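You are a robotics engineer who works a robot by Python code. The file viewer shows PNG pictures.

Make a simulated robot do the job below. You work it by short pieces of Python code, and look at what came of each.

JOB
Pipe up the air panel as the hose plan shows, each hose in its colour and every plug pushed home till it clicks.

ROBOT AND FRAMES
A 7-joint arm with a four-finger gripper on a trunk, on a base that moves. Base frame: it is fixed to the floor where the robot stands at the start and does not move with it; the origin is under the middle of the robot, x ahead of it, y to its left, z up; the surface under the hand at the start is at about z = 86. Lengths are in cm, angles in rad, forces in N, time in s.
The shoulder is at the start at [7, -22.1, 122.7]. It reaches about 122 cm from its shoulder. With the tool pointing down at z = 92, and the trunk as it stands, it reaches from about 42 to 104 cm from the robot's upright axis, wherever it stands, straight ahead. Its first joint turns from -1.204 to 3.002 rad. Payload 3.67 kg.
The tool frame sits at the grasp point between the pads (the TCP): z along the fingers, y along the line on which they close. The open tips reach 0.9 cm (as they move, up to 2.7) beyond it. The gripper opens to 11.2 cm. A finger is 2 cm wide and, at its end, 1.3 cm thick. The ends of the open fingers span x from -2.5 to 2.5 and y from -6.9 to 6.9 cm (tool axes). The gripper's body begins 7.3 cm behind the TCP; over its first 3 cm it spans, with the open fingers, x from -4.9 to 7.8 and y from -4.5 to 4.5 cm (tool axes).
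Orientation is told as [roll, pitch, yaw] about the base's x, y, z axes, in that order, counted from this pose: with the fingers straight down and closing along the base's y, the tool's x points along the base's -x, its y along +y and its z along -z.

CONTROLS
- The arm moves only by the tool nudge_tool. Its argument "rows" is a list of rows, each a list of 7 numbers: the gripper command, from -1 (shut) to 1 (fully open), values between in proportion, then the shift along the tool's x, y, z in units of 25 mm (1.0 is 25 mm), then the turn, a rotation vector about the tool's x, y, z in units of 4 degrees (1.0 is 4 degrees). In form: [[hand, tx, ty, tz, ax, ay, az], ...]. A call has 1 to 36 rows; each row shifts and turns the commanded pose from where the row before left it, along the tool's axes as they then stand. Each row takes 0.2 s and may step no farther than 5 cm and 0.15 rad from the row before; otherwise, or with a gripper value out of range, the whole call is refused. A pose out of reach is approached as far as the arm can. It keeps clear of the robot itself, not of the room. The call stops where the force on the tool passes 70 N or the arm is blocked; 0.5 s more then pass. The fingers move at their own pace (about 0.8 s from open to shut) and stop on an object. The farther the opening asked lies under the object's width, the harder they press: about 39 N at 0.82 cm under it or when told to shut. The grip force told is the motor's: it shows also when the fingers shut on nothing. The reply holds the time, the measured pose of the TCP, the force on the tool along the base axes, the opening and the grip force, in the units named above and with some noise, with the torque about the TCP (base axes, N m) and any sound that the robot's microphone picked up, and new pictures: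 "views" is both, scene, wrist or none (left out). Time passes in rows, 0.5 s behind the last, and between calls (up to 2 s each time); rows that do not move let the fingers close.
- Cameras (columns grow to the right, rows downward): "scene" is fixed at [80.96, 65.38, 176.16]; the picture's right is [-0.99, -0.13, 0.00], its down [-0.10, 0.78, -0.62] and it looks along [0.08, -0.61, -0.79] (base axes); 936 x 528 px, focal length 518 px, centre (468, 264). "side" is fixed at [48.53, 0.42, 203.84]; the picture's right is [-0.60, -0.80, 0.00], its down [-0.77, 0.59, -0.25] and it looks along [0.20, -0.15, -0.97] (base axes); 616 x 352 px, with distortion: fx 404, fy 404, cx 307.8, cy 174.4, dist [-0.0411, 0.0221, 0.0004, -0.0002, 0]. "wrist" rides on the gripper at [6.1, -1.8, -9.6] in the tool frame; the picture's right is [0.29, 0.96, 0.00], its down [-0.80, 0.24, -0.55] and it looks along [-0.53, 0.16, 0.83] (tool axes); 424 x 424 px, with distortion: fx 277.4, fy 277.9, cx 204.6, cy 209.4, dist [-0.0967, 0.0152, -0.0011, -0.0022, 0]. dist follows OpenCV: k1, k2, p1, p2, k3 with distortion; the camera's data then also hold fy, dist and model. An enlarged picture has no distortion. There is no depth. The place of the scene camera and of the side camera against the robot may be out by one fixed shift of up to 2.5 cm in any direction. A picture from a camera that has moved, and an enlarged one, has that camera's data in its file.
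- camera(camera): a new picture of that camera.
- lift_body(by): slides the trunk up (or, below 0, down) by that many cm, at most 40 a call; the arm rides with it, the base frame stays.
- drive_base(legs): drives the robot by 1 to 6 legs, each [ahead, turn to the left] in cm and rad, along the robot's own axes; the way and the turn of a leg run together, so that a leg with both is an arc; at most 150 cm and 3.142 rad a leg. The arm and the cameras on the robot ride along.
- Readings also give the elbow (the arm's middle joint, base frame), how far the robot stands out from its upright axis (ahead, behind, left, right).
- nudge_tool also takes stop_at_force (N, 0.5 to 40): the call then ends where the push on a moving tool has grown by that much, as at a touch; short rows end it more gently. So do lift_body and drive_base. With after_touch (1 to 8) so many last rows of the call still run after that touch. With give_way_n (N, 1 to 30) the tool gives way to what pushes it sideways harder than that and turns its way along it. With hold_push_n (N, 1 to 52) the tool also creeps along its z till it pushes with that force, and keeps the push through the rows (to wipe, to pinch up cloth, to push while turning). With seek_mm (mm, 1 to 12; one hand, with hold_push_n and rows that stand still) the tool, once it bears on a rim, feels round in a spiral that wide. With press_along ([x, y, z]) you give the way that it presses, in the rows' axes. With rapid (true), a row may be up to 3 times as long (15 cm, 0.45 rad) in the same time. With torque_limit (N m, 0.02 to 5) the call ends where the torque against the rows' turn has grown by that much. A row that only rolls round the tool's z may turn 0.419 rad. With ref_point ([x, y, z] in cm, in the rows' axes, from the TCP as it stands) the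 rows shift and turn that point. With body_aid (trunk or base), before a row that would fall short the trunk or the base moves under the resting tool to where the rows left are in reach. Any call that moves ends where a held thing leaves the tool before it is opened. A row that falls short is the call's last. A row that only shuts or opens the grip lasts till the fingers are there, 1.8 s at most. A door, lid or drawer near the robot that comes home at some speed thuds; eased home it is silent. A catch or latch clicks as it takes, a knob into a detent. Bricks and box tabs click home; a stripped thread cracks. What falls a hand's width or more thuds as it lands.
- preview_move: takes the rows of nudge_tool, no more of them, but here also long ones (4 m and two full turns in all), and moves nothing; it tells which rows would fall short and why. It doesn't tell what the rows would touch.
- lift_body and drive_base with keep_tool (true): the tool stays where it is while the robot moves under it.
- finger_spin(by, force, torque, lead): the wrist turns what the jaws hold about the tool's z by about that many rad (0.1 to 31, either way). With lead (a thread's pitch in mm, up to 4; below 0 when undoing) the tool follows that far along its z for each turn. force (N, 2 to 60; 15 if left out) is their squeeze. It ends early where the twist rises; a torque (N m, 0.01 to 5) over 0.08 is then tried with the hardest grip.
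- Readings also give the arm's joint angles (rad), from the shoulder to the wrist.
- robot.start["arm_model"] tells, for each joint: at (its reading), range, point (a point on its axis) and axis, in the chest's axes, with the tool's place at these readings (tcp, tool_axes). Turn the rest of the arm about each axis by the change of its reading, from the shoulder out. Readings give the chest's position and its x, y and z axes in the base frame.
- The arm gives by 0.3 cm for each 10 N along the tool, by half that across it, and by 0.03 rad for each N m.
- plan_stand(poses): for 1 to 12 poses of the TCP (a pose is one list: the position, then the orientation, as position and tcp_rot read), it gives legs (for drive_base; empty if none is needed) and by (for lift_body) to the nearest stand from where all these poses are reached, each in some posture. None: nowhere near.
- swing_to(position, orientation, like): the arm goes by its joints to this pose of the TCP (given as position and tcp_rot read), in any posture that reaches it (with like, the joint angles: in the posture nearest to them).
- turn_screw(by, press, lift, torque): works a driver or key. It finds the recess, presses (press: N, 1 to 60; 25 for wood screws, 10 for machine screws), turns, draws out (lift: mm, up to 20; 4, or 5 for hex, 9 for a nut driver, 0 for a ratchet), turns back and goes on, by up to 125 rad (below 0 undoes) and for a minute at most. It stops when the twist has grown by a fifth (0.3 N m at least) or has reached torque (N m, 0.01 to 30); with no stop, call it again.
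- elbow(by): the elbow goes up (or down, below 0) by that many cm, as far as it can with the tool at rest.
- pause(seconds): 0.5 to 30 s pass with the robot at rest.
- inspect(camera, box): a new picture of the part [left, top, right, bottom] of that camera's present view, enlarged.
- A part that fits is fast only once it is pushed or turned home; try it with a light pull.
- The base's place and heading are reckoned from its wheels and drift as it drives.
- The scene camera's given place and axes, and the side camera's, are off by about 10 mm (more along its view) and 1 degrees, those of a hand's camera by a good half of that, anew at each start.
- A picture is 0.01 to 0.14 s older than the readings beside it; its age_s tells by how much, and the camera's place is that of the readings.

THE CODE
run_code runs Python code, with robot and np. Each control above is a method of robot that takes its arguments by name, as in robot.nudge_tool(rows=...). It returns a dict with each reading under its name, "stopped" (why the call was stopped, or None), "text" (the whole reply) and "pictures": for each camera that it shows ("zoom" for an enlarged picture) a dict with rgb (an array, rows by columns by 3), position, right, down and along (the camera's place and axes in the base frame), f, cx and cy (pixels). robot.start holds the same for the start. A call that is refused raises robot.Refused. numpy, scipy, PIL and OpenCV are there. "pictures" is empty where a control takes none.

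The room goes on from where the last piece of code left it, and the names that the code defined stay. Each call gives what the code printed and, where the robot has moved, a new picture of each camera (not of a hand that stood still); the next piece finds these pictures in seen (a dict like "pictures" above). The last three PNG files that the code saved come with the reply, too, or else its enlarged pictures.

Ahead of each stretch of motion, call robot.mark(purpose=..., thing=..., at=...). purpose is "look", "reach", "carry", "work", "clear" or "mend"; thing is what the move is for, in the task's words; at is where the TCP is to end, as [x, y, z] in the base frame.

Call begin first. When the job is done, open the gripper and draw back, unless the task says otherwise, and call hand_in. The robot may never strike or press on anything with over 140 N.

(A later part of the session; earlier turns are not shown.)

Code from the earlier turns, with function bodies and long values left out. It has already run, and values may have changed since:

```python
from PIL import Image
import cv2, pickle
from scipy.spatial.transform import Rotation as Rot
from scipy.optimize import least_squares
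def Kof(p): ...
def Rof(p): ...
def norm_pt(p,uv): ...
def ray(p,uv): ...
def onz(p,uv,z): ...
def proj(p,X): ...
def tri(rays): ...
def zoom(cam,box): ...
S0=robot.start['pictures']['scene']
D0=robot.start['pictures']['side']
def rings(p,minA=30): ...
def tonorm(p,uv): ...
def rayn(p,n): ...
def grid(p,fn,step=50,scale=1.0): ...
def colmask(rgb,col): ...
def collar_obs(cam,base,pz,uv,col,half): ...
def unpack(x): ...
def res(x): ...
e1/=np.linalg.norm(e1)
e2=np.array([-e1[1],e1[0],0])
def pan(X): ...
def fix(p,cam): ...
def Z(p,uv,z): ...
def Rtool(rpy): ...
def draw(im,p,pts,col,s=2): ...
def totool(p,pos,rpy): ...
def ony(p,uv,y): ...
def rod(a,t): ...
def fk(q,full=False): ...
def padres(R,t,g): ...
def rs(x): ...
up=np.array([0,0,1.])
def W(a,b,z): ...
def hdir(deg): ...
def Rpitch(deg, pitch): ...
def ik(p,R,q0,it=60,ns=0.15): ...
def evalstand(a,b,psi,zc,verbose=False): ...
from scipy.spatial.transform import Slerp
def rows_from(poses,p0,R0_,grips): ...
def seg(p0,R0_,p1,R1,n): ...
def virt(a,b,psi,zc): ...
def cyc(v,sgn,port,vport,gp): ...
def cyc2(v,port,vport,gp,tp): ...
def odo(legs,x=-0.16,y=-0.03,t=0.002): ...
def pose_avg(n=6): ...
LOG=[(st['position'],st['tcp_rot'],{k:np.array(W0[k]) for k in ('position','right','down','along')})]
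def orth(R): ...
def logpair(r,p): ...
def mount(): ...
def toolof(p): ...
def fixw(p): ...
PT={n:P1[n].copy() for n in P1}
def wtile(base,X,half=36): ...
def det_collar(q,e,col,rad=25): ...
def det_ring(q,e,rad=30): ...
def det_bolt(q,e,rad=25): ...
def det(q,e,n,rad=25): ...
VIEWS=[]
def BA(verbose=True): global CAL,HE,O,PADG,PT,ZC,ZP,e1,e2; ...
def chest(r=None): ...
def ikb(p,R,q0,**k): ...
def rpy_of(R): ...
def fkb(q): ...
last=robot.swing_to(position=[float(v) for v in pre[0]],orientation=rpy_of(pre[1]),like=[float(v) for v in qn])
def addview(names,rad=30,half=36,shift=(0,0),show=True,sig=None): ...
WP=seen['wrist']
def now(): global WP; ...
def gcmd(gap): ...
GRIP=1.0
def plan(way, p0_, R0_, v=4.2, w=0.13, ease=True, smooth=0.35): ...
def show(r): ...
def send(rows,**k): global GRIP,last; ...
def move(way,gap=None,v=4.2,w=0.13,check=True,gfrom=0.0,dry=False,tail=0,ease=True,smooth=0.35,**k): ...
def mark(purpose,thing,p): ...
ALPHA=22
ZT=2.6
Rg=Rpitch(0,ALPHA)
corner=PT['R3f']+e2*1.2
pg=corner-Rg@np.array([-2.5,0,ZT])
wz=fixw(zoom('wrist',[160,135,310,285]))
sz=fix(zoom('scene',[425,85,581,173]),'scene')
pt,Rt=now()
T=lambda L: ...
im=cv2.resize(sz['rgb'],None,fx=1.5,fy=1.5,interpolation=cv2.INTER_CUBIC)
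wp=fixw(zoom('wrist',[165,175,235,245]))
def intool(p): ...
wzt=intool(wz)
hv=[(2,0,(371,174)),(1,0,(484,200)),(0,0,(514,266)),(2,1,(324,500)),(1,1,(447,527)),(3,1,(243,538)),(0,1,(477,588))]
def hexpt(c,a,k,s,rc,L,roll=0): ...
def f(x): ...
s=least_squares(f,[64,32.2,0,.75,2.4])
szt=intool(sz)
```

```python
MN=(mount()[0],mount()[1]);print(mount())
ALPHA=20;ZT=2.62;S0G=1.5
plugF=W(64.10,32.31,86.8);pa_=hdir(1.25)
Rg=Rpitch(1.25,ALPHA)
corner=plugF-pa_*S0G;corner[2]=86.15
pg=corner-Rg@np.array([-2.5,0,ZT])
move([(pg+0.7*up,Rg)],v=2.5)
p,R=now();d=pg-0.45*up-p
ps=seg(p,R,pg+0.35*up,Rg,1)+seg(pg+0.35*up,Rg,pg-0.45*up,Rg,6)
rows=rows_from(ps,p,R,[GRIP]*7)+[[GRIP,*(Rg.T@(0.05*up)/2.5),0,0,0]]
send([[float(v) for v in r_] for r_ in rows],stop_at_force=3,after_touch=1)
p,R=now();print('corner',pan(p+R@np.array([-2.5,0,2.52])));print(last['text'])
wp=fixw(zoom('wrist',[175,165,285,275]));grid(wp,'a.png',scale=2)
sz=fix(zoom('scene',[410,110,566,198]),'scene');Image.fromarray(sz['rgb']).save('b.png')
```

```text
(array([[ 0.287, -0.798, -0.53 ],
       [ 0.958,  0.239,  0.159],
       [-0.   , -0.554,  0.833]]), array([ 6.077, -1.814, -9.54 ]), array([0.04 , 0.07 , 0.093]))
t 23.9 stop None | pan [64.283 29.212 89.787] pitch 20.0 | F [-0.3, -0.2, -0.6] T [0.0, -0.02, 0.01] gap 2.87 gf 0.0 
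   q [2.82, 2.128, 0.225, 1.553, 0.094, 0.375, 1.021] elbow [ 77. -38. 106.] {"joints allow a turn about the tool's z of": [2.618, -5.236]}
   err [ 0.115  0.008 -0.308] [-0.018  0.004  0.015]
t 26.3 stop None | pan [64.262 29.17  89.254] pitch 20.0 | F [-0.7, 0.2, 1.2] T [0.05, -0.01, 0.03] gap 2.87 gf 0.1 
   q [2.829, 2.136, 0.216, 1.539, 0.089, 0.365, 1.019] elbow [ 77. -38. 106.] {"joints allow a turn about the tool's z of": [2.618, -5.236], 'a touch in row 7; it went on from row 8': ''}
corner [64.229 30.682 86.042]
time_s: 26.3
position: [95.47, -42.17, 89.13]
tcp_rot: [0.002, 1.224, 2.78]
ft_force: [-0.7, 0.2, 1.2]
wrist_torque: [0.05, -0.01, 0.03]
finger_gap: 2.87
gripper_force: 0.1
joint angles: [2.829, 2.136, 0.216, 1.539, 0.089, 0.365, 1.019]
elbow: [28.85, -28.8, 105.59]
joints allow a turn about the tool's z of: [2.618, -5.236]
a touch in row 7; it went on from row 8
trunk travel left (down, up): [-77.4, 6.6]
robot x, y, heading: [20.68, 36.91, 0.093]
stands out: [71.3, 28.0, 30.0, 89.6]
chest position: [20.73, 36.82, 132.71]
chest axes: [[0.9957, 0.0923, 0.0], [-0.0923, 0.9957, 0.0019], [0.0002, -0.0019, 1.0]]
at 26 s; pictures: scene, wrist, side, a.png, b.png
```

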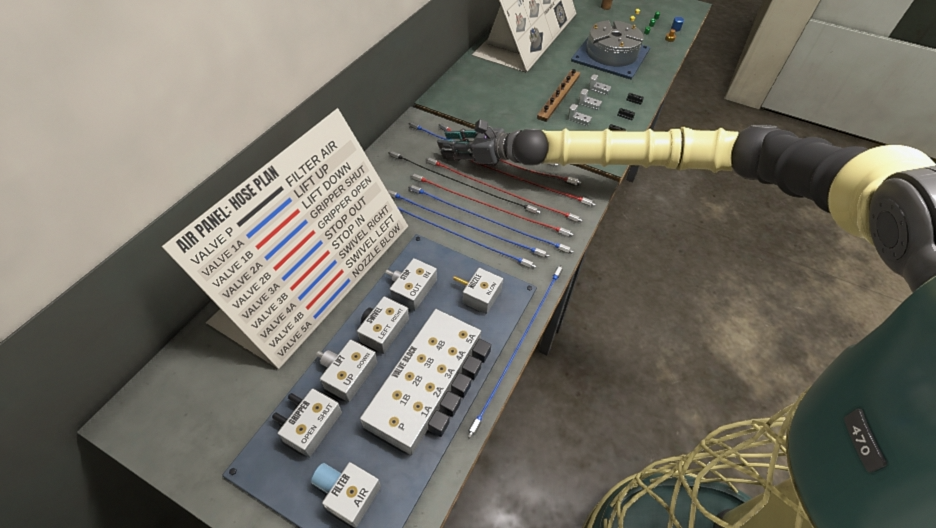

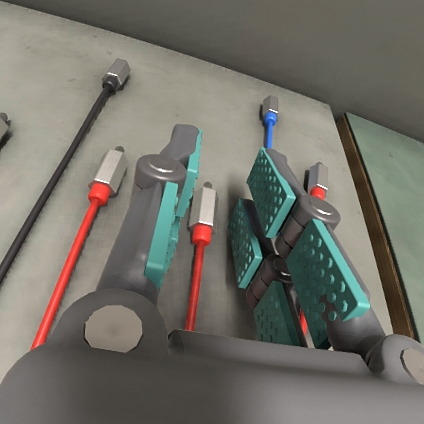

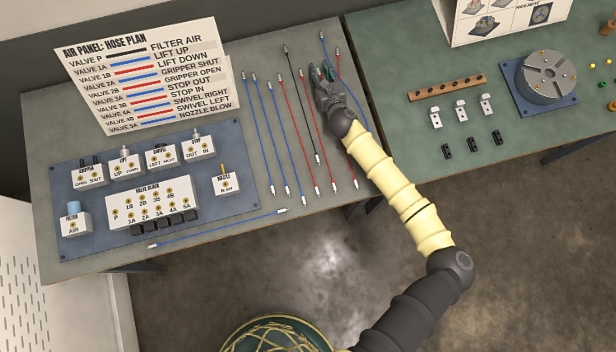

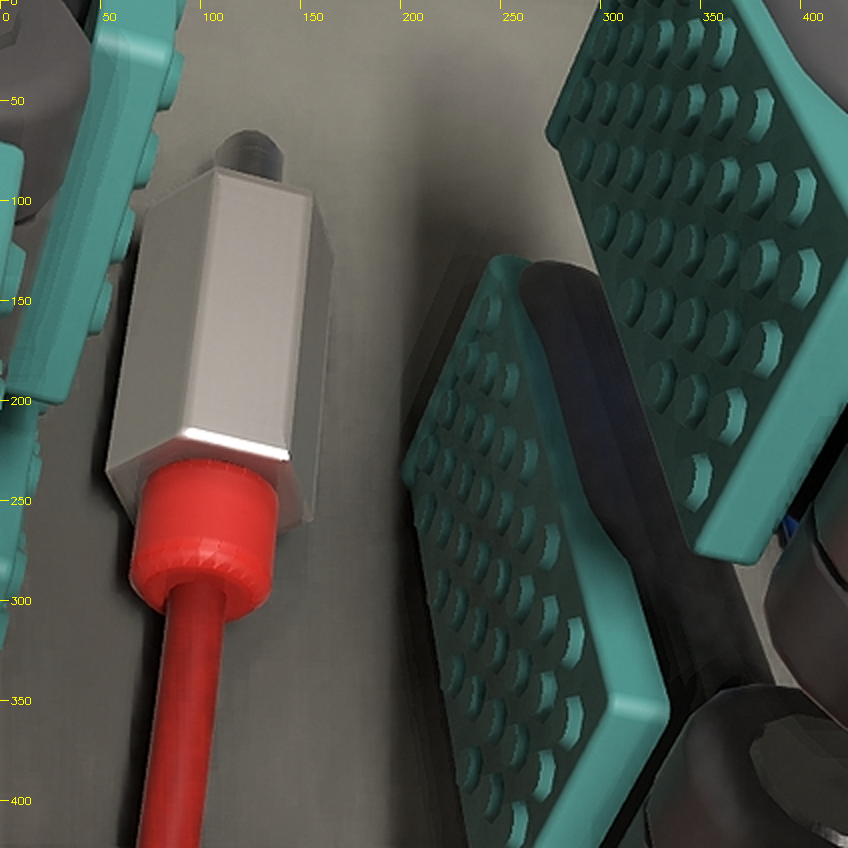

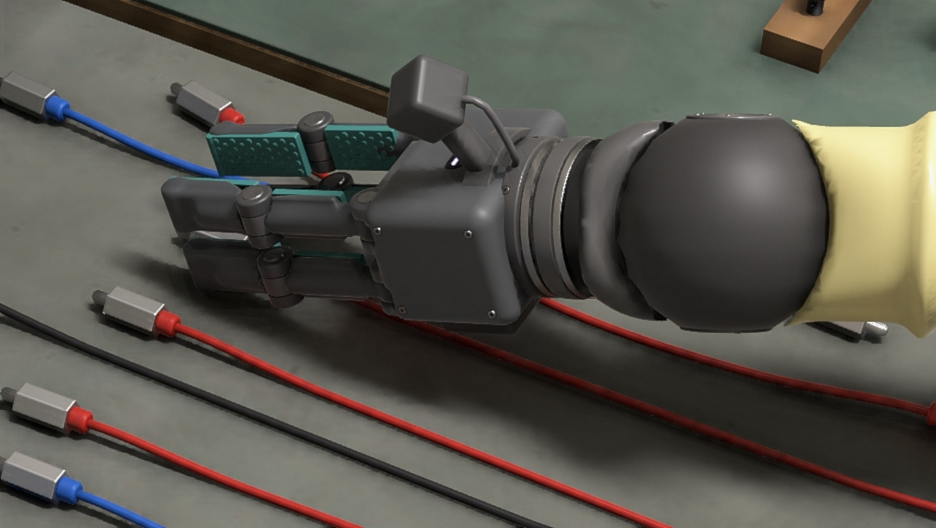

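```python
hv=[(2,0,(216,168)),(1,0,(314,193)),(0,0,(335,263)),(2,1,(185,432)),(1,1,(291,458)),(3,1,(106,470)),(0,1,(313,521))]
def f(x):
    a=hdir(x[2]);c=W(x[0],x[1],x[3])
    return np.concatenate([proj(wp,hexpt(c,a,k,s,x[4],2.4))[0]-np.array(u)/2 for k,s,u in hv])
s=least_squares(f,[64,32.2,0,86.7,.75]);print(s.x,s.fun.round(1))
p,R=now();print((W(s.x[0],s.x[1],s.x[3])-p)@R)
print(addview(['R2f','R3f','B4f','R4f'],rad=45,show=False))
s=BA()
for pos,rpy,pp in LOG: print(((pp['position']-np.array(pos))@Rtool(rpy)).round(2),Rot.from_matrix(Rtool(rpy).T@orth(Rof(pp))@MN[0].T).as_rotvec().round(4))
```

```text
[64.163 32.421  1.236 86.309  0.771] [ 0.1  0.9  0.3  0.9  0.6 -1.8 -1.4  0.5 -0.3  0.1 -0.1  0.4  1.  -1.1]
[-1.654 -0.027  4.064]
['R2f', 'R3f', 'B4f', 'R4f']
cost 29.1 rms [0.3, 0.35, 0.35, 0.33, 0.36, 0.31, 1.03]
HE [  6.369  -2.533 -10.005] [-0.003  0.     0.008] sd [0.026 0.022 0.053] z [90.971 86.695] tilt [-0.    -0.001] O [92.498 28.381 90.958] sd [0.137 0.147 0.13 ] ang -22.06407914902835 len 15.959594088458875
view corr [[-0.001 -0.001  0.     0.033 -0.029 -0.021]
 [ 0.001  0.001  0.    -0.069  0.052 -0.04 ]
 [ 0.    -0.001 -0.     0.034 -0.001  0.032]]
[ 6.05 -1.9  -9.65] [ 0.002 -0.001  0.002]
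[ 6.07 -1.85 -9.6 ] [ 0.001 -0.001  0.   ]
[ 6.04 -1.8  -9.51] [-0.     0.001 -0.001]
[ 6.15 -1.71 -9.41] [-0.002  0.    -0.001]
[ 6.05 -1.88 -9.67] [-0.001  0.001 -0.   ]
[ 6.19 -1.75 -9.64] [ 0.001 -0.003  0.   ]
at 26 s; pictures: 283_zoom.png, 284_zoom.png, 285_zoom.png
```

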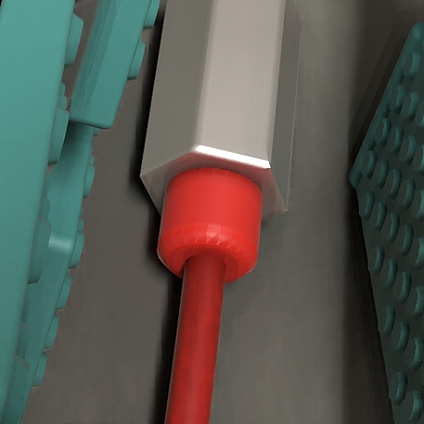

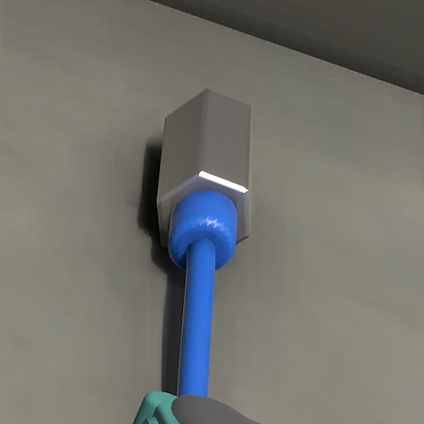

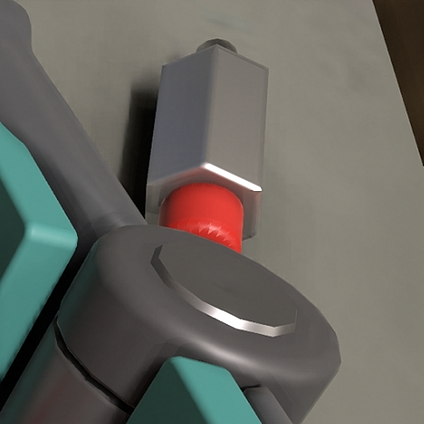

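```python
VIEWS.pop();s=BA(False)
def f(x):
    a=hdir(x[2]);c=W(x[0],x[1],86.7)
    return np.concatenate([proj(wp,hexpt(c,a,k,s,x[4],x[3]))[0]-np.array(u)/2 for k,s,u in hv])
s=least_squares(f,[64,32.2,0,2.4,.75]);print(s.x)
p,R=now();cF=W(s.x[0],s.x[1],86.7);print((cF-p)@R,'s0',(cF-(p+R@np.array([-2.5,0,ZT])))@hdir(s.x[2]))
d=0.1*up
mark('reach','red hose, far plug',p+d)
send([[GRIP,*map(float,R.T@d/2.5),0,0,0],[gcmd(1.9),0,0,0,0,0,0],[-1,0,0,0,0,0,0],[-1,0,0,0,0,0,0]])
wp=fixw(zoom('wrist',[175,165,285,275]));grid(wp,'a.png',scale=2)
```

```text
[64.092 32.087  1.235  2.324  0.747]
[-1.4   -0.107  3.619] s0 1.3147662962879394
t 28.1 stop None | pan [64.166 29.05  89.411] pitch 20.0 | F [-0.2, 0.0, 0.4] T [0.01, -0.02, -0.01] gap 1.52 gf 38.9 
   q [2.822, 2.136, 0.225, 1.56, 0.087, 0.382, 1.019] elbow [ 77. -38. 106.] {'mean force': [-0.08, 0.06, 0.53], "joints allow a turn about the tool's z of": [2.618, -5.236]}
at 28 s; pictures: scene, wrist, side, a.png
```

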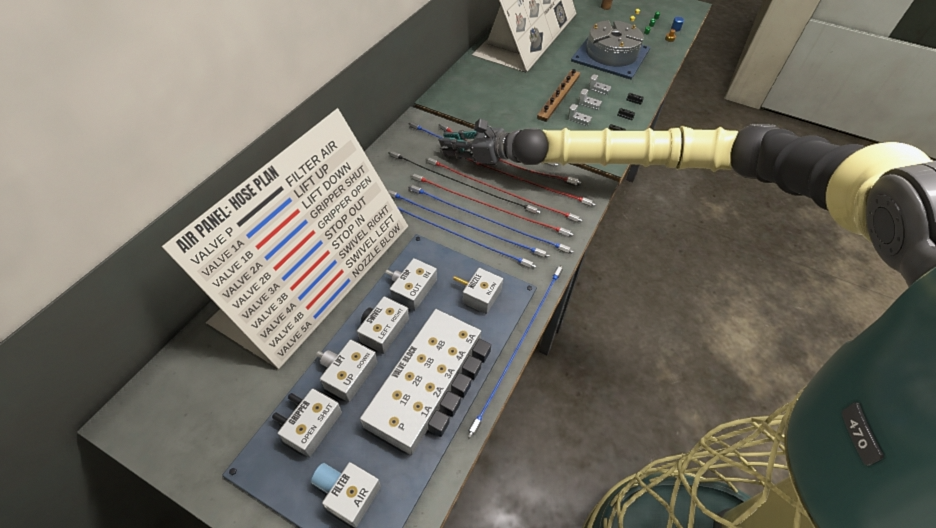

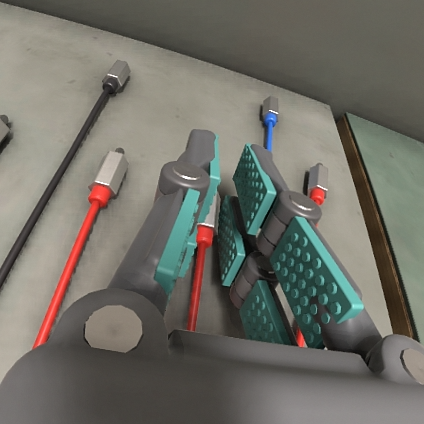

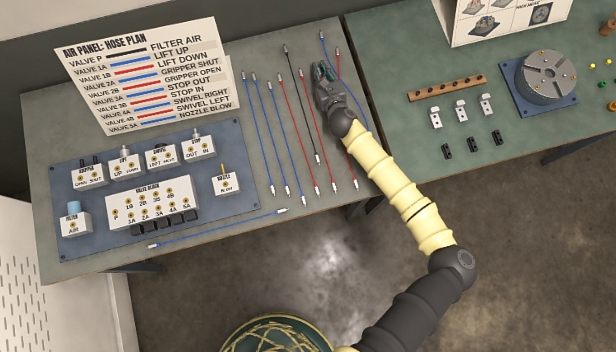

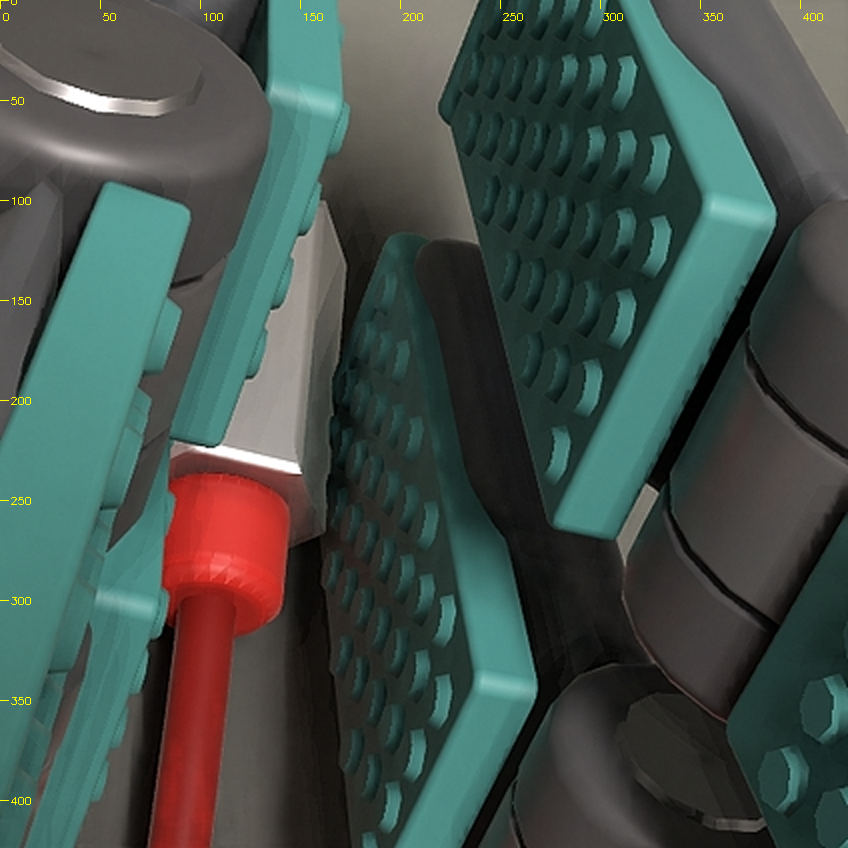

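```python
p,R=now()
mark('carry','red hose to GRIPPER OPEN',W(-12.5,16.5,96))
way=[(p+3*up-0.3*e2,R),(W(64,24,104),Rpitch(0,35)),(W(63.5,14,117),Rpitch(0,52)),(W(62,6,127),Rpitch(0,62))]
move(way,v=3.2)
sz=fix(zoom('scene',[400,0,680,240]),'scene');Image.fromarray(sz['rgb']).save('b.png')
wp=fixw(zoom('wrist',[175,165,285,275]));grid(wp,'a.png',scale=2)
```

```text
t 32.7 stop None | pan [ 62.039   6.129 126.837] pitch 62.0 | F [-1.0, -0.5, -0.7] T [-0.03, -0.01, 0.03] gap 1.52 gf 38.6 
   q [2.265, 1.915, 1.374, 2.08, 1.293, 1.682, 0.576] elbow [ 85. -39. 123.] {"joints allow a turn about the tool's z of": [2.443, -3.491]}
   err [ 0.039  0.129 -0.163] [-0.127  0.021  0.044]
at 33 s; pictures: scene, wrist, side, b.png, a.png
```

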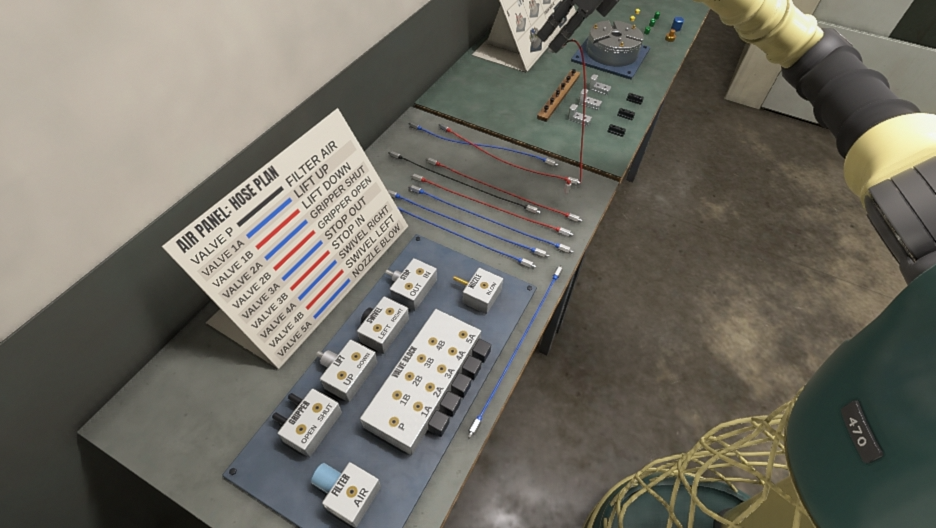

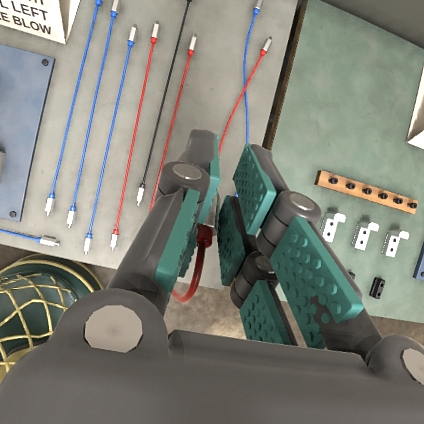

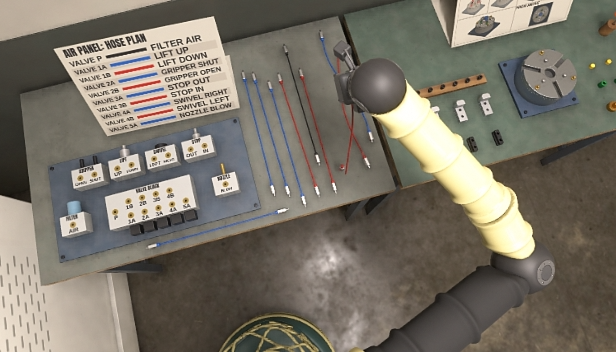

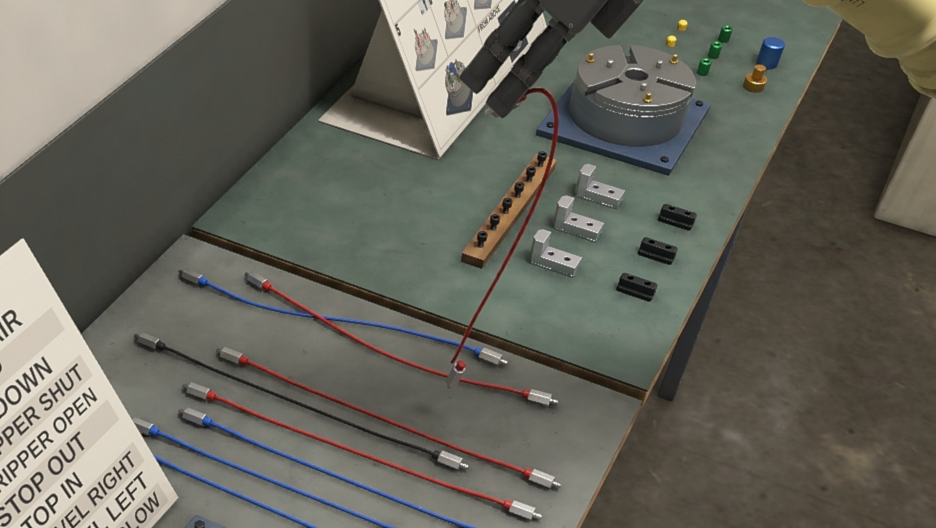

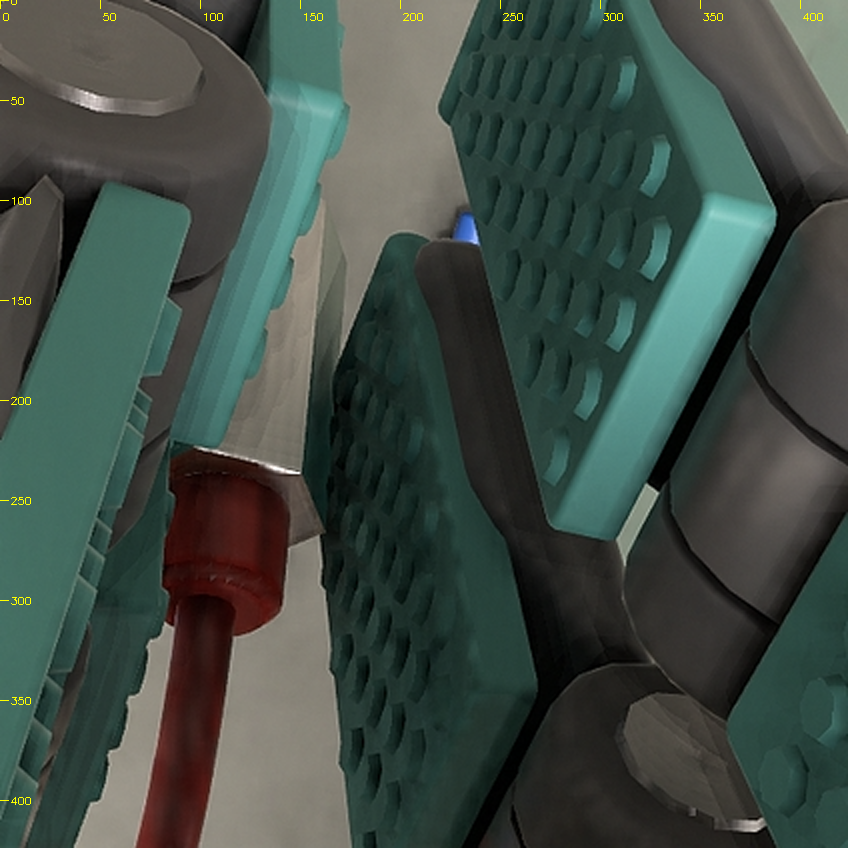

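```python
def plugwire(im,p,cF,a,s=1,col=(0,255,255),rc=0.77,L=2.4,side=None):
    b=np.cross(a,up if side is None else side);b/=np.linalg.norm(b)
    if side is not None: b=side
    c=np.cross(b,a)
    for sd in (0,L): draw(im,p,[cF-a*sd+rc*(np.cos(k*np.pi/3)*b+np.sin(k*np.pi/3)*c) for k in range(7)],col,s)
    draw(im,p,[cF+a*1.0,cF-a*3.2],(255,255,0),s)
p,R=now();T=lambda L:np.array(L,float)@R.T+p
u=proj(fix(S0,'scene'),T([[-1,0,2]]))[0]
sz=fix(zoom('scene',[u[0]-78,max(0,u[1]-44),u[0]+78,max(0,u[1]-44)+88]),'scene')
im=cv2.resize(sz['rgb'][150:400,300:650],None,fx=3,fy=3,interpolation=cv2.INTER_CUBIC);im=np.clip(im*1.6,0,255).astype(np.uint8)
sz2=dict(sz);sz2['cx']-=300-1/3;sz2['cy']-=150-1/3
aT=np.array([np.sin(np.radians(20)),0,np.cos(np.radians(20))])
plugwire(im,sz2,T([[-1.5,0,3.8]])[0],R@aT,3,side=R[:,1])
for sx in (1,-1): draw(im,sz2,T([[sx*.5,-.76,2.62],[sx*2.5,-.76,2.62],[sx*2.5,-.76,-1.8],[sx*.5,-.76,-1.8],[sx*.5,-.76,2.62]]),(255,255,0),3)
Image.fromarray(im).save('a.png')
wpt=intool(wp)
for nm,u in (('front side vertex',(347,265)),('rear side vertex',(325,533))): print(nm,ony(wpt,np.array(u)/2,0.77))
for nm,u in (('front top right',(326,201)),('rear top right',(302,473))): print(nm,ony(wpt,np.array(u)/2,0.385))
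for nm,u in (('+x tip inner',(438,113)),('-x tip inner',(388,236))): print(nm,ony(wpt,np.array(u)/2,0.77))
X,e=tri([ray(fix(S0,'scene'),(569,182)),ray(fix(D0,'side'),(346,167))]);print(pan(X),e)
```

```text
front side vertex [-1.089  0.77   3.184]
rear side vertex [-1.938  0.77   1.059]
front top right [-0.446  0.385  2.869]
rear top right [-1.271  0.385  0.743]
+x tip inner [0.685 0.77  2.324]
-x tip inner [-0.328  0.77   2.375]
[62.52  -2.77  92.711] [np.float64(0.24855760191421747), np.float64(0.24855760191419776)]
at 36 s; pictures: a.png
```

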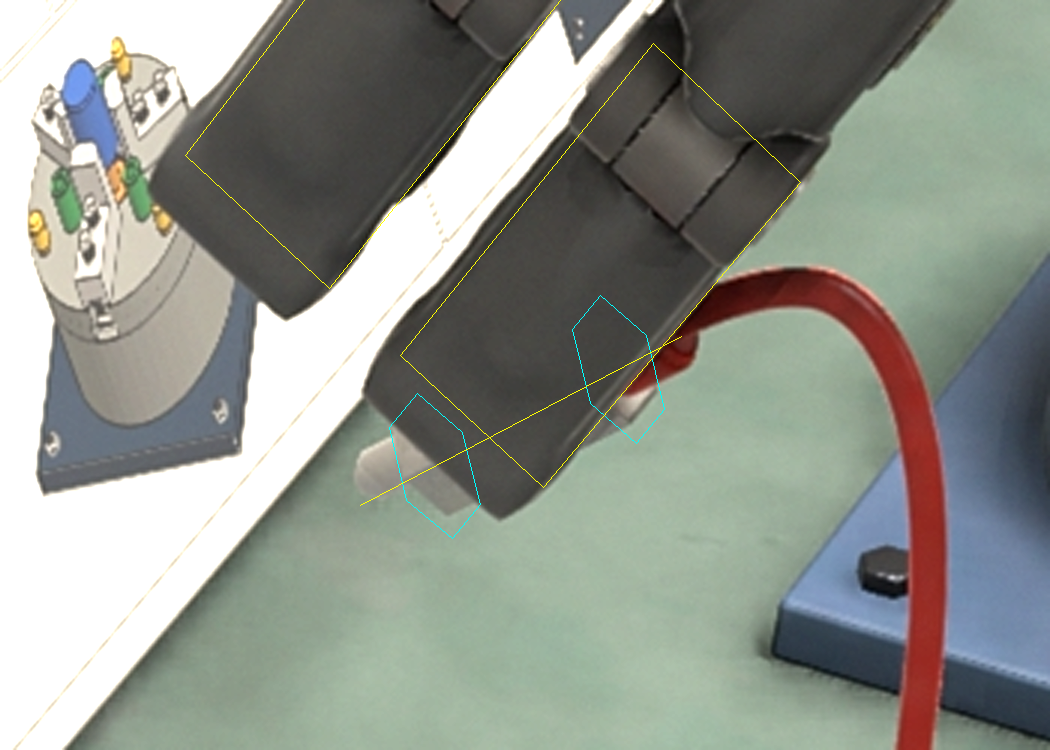

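```python
def shape(ps,p0_,R0_,n):
    if n<=1: return ps
    L=[(p0_,R0_)]*(n-1)+ps+[ps[-1]]*(n-1);out=[]
    for i in range(len(L)-n+1):
        out.append((np.mean([a[0] for a in L[i:i+n]],0),Rot.from_matrix([a[1] for a in L[i:i+n]]).mean().as_matrix()))
    return out
def move(way,gap=None,v=4.2,w=0.13,check=True,gfrom=0.0,dry=False,tail=0,ease=True,smooth=0.35,sh=0,**k):
    p,R=now();ps=shape(plan(way,p,R,v,w,ease and not sh,smooth),p,R,sh);ps=ps+[ps[-1]]*tail
    g1=GRIP if gap is None else gcmd(gap)
    gr=[g1 if (i+1)/len(ps)>gfrom else GRIP for i in range(len(ps))]
    rows=rows_from(ps,p,R,gr)
    if len(rows)>36: print('too many rows',len(rows));return None
    if check or dry:
        t=robot.preview_move(rows=rows)['text']
        if dry or not t.startswith('every'): print('PREVIEW',len(rows),t);return None
    r=send(rows,**k);pe,Re=toolof(WP);print('   err',(pe-ps[-1][0])@np.array([e1,e2,up]).T,np.degrees(Rot.from_matrix(Re@ps[-1][1].T).as_rotvec()))
    return r
PF=np.array([-1.45,0,3.82]);PA=np.array([np.sin(np.radians(20.5)),0,np.cos(np.radians(20.5))])
def inspose(port,h,deg=0,pitch=None):
    # tool pose with the held plug upright and its hex face h above the port
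    al=np.degrees(np.arctan2(PA[0],PA[2]));R=Rpitch(deg,90+al if pitch is None else pitch)
    return PT[port]+h*up-R@PF,R
print(pan(inspose('GR_OPEN',0)[0]))
w1=[(W(48,9,131),Rpitch(0,66)),(W(17,11.5,131),Rpitch(0,70))]
w2=[(W(15,12,127),Rpitch(0,72)),(W(5,13.5,122),Rpitch(0,82)),(W(-6,15,112),Rpitch(0,98)),inspose('GR_OPEN',6)]
move(w1+w2+[inspose('GR_OPEN',0)],dry=True,v=4.8,ease=False)
```

```text
[-12.564  17.354  94.095]
PREVIEW 21 every row is in reach
at 38 s; pictures: scene, wrist, side
```

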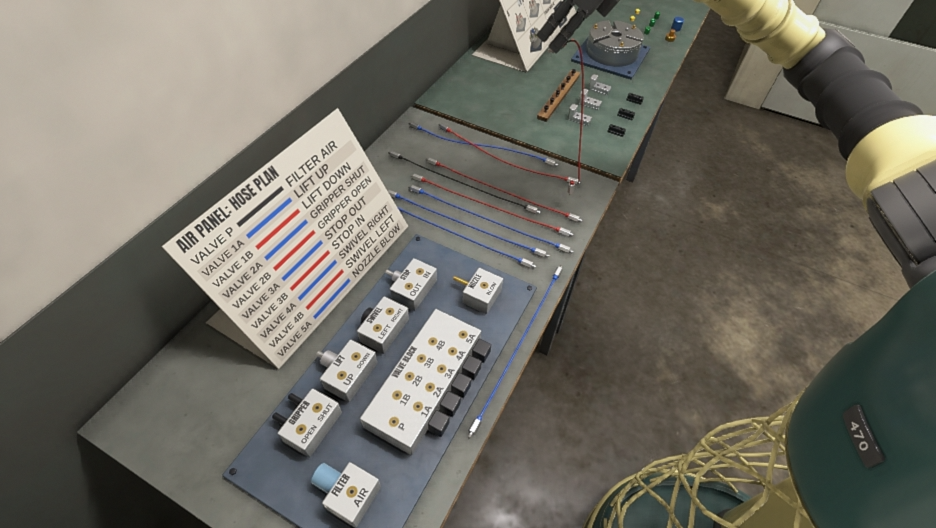

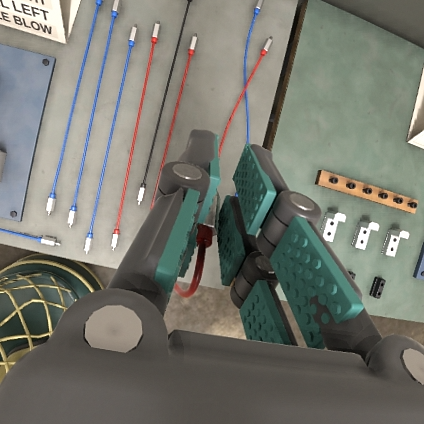

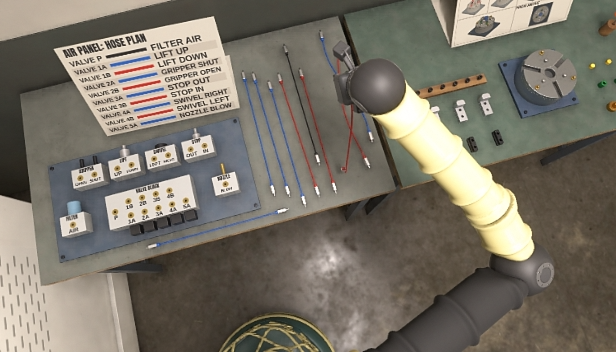

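```python
move(w1,v=4.0,sh=6)
Image.fromarray(zoom('scene',[300,130,640,430])['rgb']).save('b.png')
Image.fromarray(zoom('side',[60,60,330,260])['rgb']).save('a.png')
```

```text
t 44.4 stop None | pan [ 17.004  11.503 131.455] pitch 69.9 | F [-0.1, 0.1, 0.1] T [-0.01, 0.02, 0.01] gap 1.52 gf 38.9 
   q [2.142, 1.052, 1.253, 1.927, 1.552, 1.555, 1.312] elbow [ 63. -11. 147.] {"joints allow a turn about the tool's z of": [1.571, -4.189]}
   err [0.004 0.003 0.455] [ 0.136 -0.196 -0.043]
at 45 s; pictures: scene, wrist, side, b.png, a.png
```

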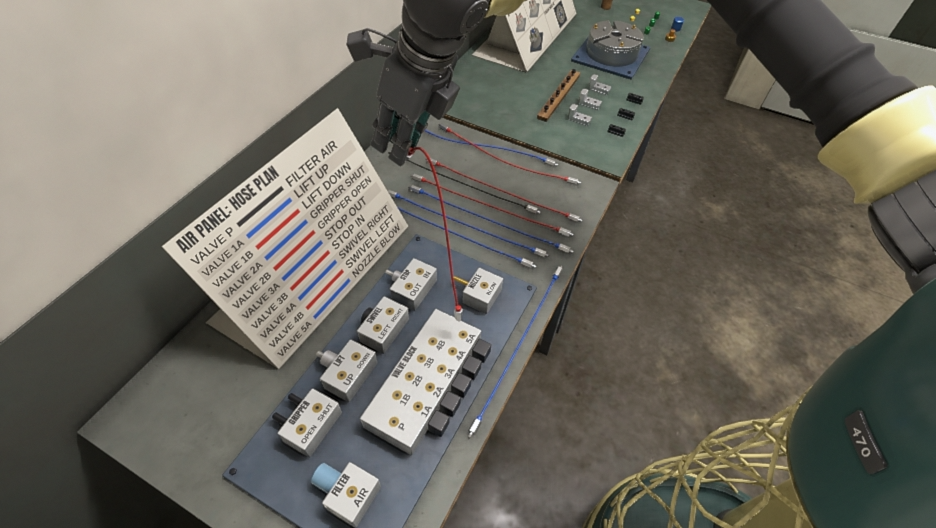

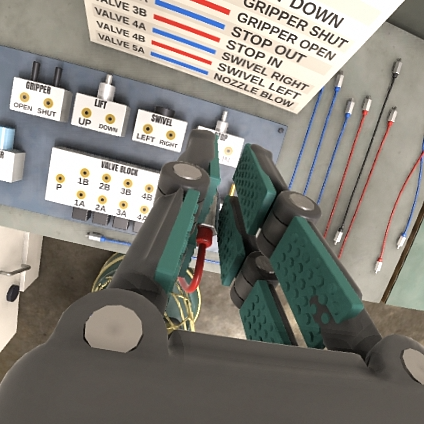

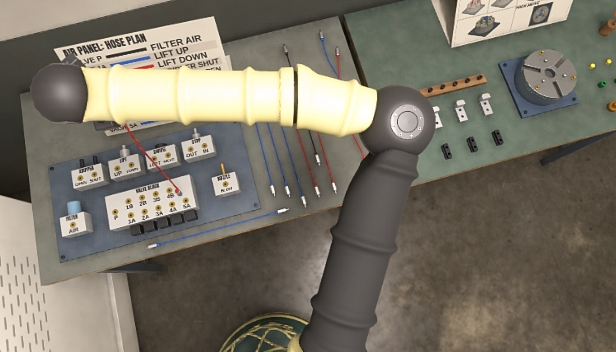

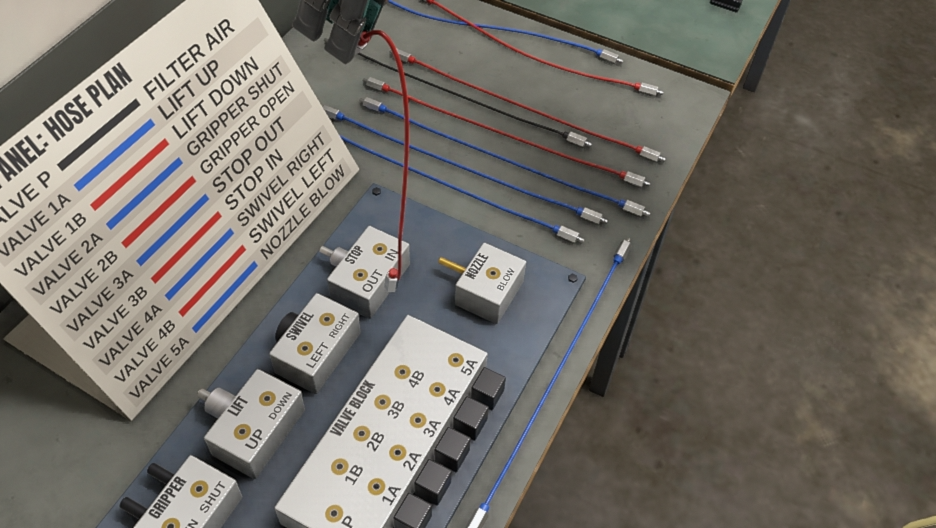

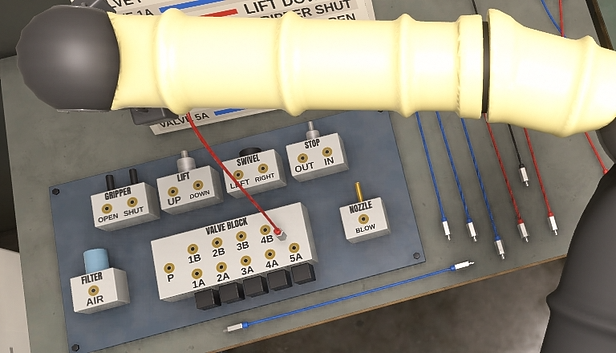

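```python
def freecol(col,guess,rad=60):
    out=[];
    for cam,base,half in (('scene',S0,(78,44)),('side',D0,(52,30))):
        u=proj(fix(base,cam),guess)[0];H,Wd=base['rgb'].shape[:2]
        l=min(max(u[0]-half[0],0),Wd-2*half[0]);t=min(max(u[1]-half[1],0),H-2*half[1])
        q=fix(zoom(cam,[l,t,l+2*half[0],t+2*half[1]]),cam);c=det_collar(q,proj(q,guess)[0],col,rad)
        if c is None: return None
        out.append(ray(q,c))
    return tri(out)
for i in range(8):
    r_=freecol('red',W(16,3.5,97),200);print(None if r_ is None else (pan(r_[0]),np.round(r_[1],2)))
print(addview(['GR_OPEN','GR_SHUT','LIFT_UP','LIFT_DOWN','SW_LEFT','SW_RIGHT','P','1A','2A','3A','1B','2B','3B','B2f','B3f','R1f','B4n'],rad=30,show=False))
s=BA()
```

```text
(array([17.567,  6.918, 99.601]), array([1.33, 1.33]))
(array([16.277,  2.517, 98.893]), array([0.33, 0.33]))
(array([17.996,  6.597, 97.075]), array([1.88, 1.88]))
(array([17.756,  7.152, 99.153]), array([1.11, 1.11]))
(array([16.288,  2.664, 99.4  ]), array([0.84, 0.84]))
(array([17.129,  4.38 , 97.568]), array([1.5, 1.5]))
(array([17.753,  6.945, 98.583]), array([0.84, 0.84]))
(array([16.385,  2.777, 99.458]), array([0.77, 0.77]))
['GR_OPEN', 'GR_SHUT', 'LIFT_UP', 'LIFT_DOWN', 'SW_LEFT', 'SW_RIGHT', 'P', '1A', '2A', '3A', '1B', '2B', '3B', 'B2f', 'B3f', 'R1f', 'B4n']
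cost 30.8 rms [0.3, 0.36, 0.35, 0.39, 0.16, 0.27, 0.23]
HE [  6.359  -2.556 -10.034] [-0.004  0.001  0.006] sd [0.024 0.02  0.055] z [90.918 86.655] tilt [-0.    -0.001] O [92.477 28.665 90.909] sd [0.082 0.08  0.099] ang -21.980449141750434 len 16.035998044724284
view corr [[ 0.    -0.001  0.     0.03   0.004  0.002]
 [ 0.001  0.001  0.    -0.028  0.074 -0.032]
 [-0.002 -0.001  0.     0.037 -0.039 -0.067]]
at 53 s; pictures: 342_zoom.png, 343_zoom.png, 344_zoom.png
```

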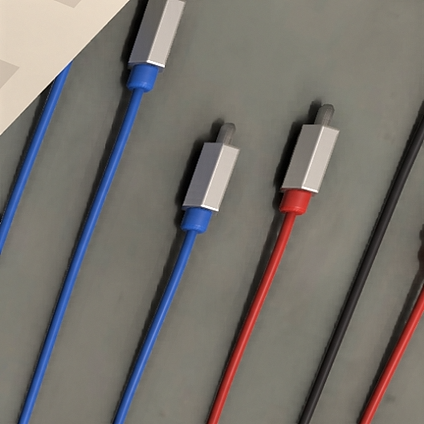

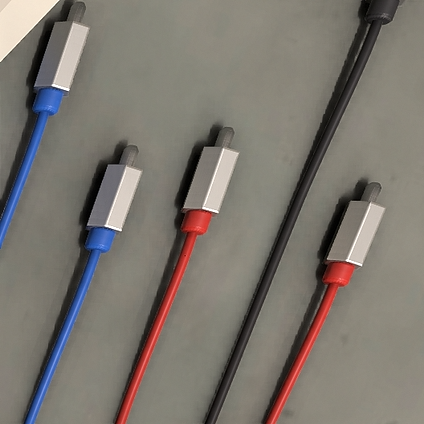

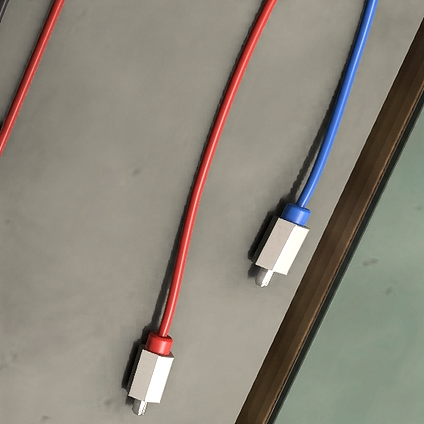

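```python
w2=[(W(15,8.8,127.6),Rpitch(0,70)),(W(8,11,125.8),Rpitch(0,74)),(W(0,13,121),Rpitch(0,84)),(W(-7,15,113),Rpitch(0,96)),(W(-11.5,16.8,104),Rpitch(0,107)),inspose('GR_OPEN',3.0)]
move(w2,v=2.6,w=0.08,smooth=0.5)
Image.fromarray(zoom('scene',[250,280,520,470])['rgb']).save('b.png')
Image.fromarray(zoom('side',[50,130,230,250])['rgb']).save('a.png')
```

```text
t 60.4 stop None | pan [-12.495  17.473  96.715] pitch 110.5 | F [0.6, -0.1, 0.8] T [-0.01, 0.0, 0.02] gap 1.52 gf 38.4 
   q [1.517, 0.344, 1.307, 0.902, 2.011, 1.513, 0.979] elbow [ 25.  -2. 129.] {"joints allow a turn about the tool's z of": [2.094, -4.014]}
   err [ 0.14   0.041 -0.264] [ 0.003 -0.049 -0.207]
at 60 s; pictures: scene, wrist, side, b.png, a.png
```

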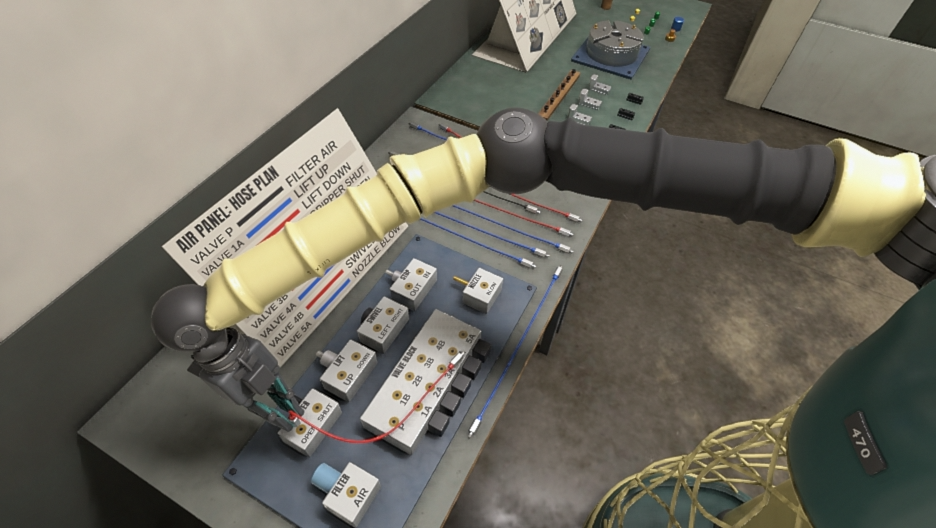

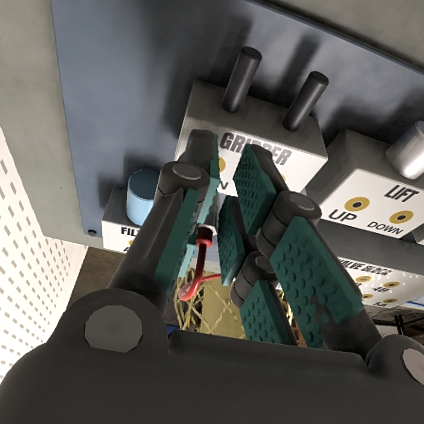

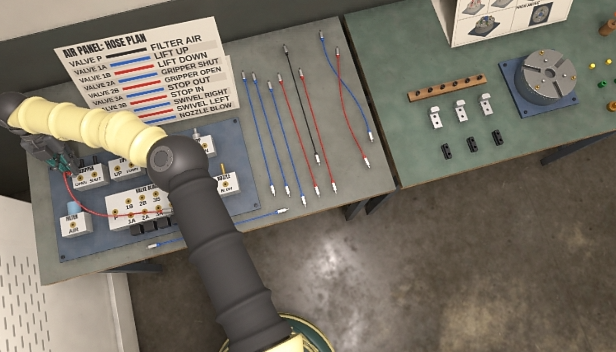

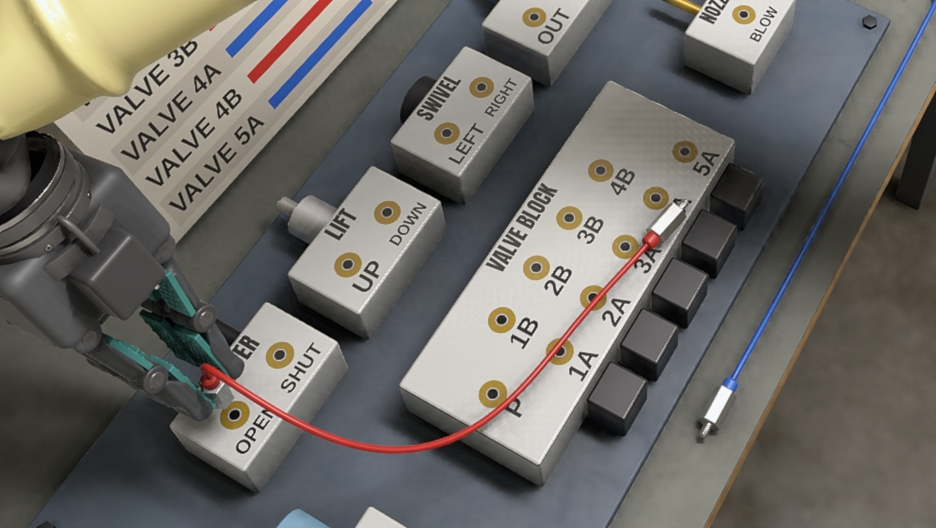

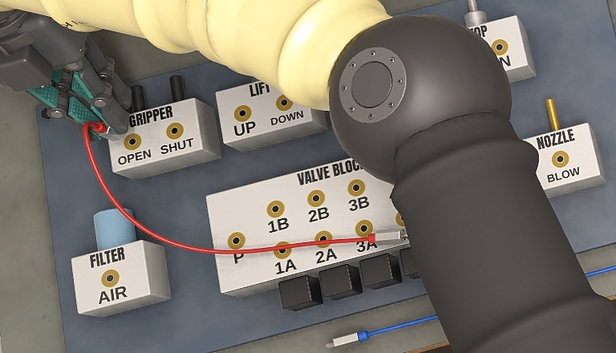

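```python
print(addview(['LIFT_UP','LIFT_DOWN'],rad=30,show=False));s=BA()
def czoom(cam,X,k=6):
    base={'scene':S0,'side':D0}[cam];H,Wd=base['rgb'].shape[:2];hx,hy=Wd/k/2,H/k/2
    u=proj(fix(base,cam),X)[0];l=min(max(u[0]-hx,0),Wd-2*hx);t=min(max(u[1]-hy,0),H-2*hy)
    return fix(zoom(cam,[l,t,l+2*hx,t+2*hy]),cam)
def crop(q,X,half,s):
    u=proj(q,X)[0];x0=int(round(u[0]))-half;y0=int(round(u[1]))-half
    im=cv2.copyMakeBorder(q['rgb'],400,400,400,400,cv2.BORDER_CONSTANT)[y0+400:y0+400+2*half,x0+400:x0+400+2*half]
    c=dict(q);c['rgb']=cv2.resize(im,None,fx=s,fy=s,interpolation=cv2.INTER_CUBIC);c['f']=q['f']*s;c['fy']=q.get('fy',q['f'])*s
    c['cx']=(q['cx']-x0+.5)*s-.5;c['cy']=(q['cy']-y0+.5)*s-.5;return c
def ticks(im,step=50):
    H,Wd=im.shape[:2]
    for x in range(0,Wd,step): cv2.line(im,(x,0),(x,6),(255,255,0),1);cv2.putText(im,str(x),(x+2,16),0,0.33,(255,255,0),1)
    for y in range(step,H,step): cv2.line(im,(0,y),(6,y),(255,255,0),1);cv2.putText(im,str(y),(8,y+4),0,0.33,(255,255,0),1)
def dots(im,q,pts,col,r=2):
    for u in proj(q,pts): cv2.circle(im,(int(round(u[0])),int(round(u[1]))),r,col,-1)
def lookport(port,fn='a.png',gain=1.25):
    global CR
    p,R=now();F=p+R@PF;a=R@PA;X=(F+PT[port])/2
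    CR=[crop(czoom('scene',X),X,100,2.5),crop(czoom('side',X),X,83,3)]
    q=fixw(wtile(WP,X,45));CR.append(crop(q,X,208,1.2))
    ims=[]
    for c in CR:
        im=np.clip(c['rgb']*gain,0,255).astype(np.uint8)
        dots(im,c,[F+a*1.0,F,F-a*3.2],(0,255,255));dots(im,c,[PT[port]],(0,255,0))
        for sd in (0,2.4): dots(im,c,[F-a*sd+0.77*(np.cos(k*np.pi/3)*R[:,1]+np.sin(k*np.pi/3)*np.cross(R[:,1],a)) for k in range(6)],(255,0,255),1)
        ticks(im);ims.append(cv2.copyMakeBorder(im,0,500-im.shape[0],0,500-im.shape[1],cv2.BORDER_CONSTANT))
    Image.fromarray(np.hstack(ims)).save(fn);print('face-port',(F-PT[port])@np.array([e1,e2,up]).T,'axis',a@np.array([e1,e2,up]).T)
lookport('GR_OPEN')
```

```text
['LIFT_UP', 'LIFT_DOWN']
cost 32.7 rms [0.3, 0.36, 0.35, 0.37, 0.14, 0.3, 0.27, 0.34]
HE [  6.362  -2.559 -10.037] [-0.004  0.001  0.006] sd [0.024 0.019 0.052] z [91.026 86.757] tilt [ 0. -0.] O [92.44  28.551 91.019] sd [0.058 0.05  0.071] ang -21.989060159119127 len 15.995972640328329
view corr [[ 0.001  0.     0.    -0.031  0.084 -0.015]
 [-0.002 -0.001  0.     0.011 -0.092 -0.085]
 [-0.    -0.     0.     0.019  0.025 -0.01 ]]
face-port [-0.028  0.07   2.624] axis [-0.     0.001 -1.   ]
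at 60 s; pictures: a.png
```

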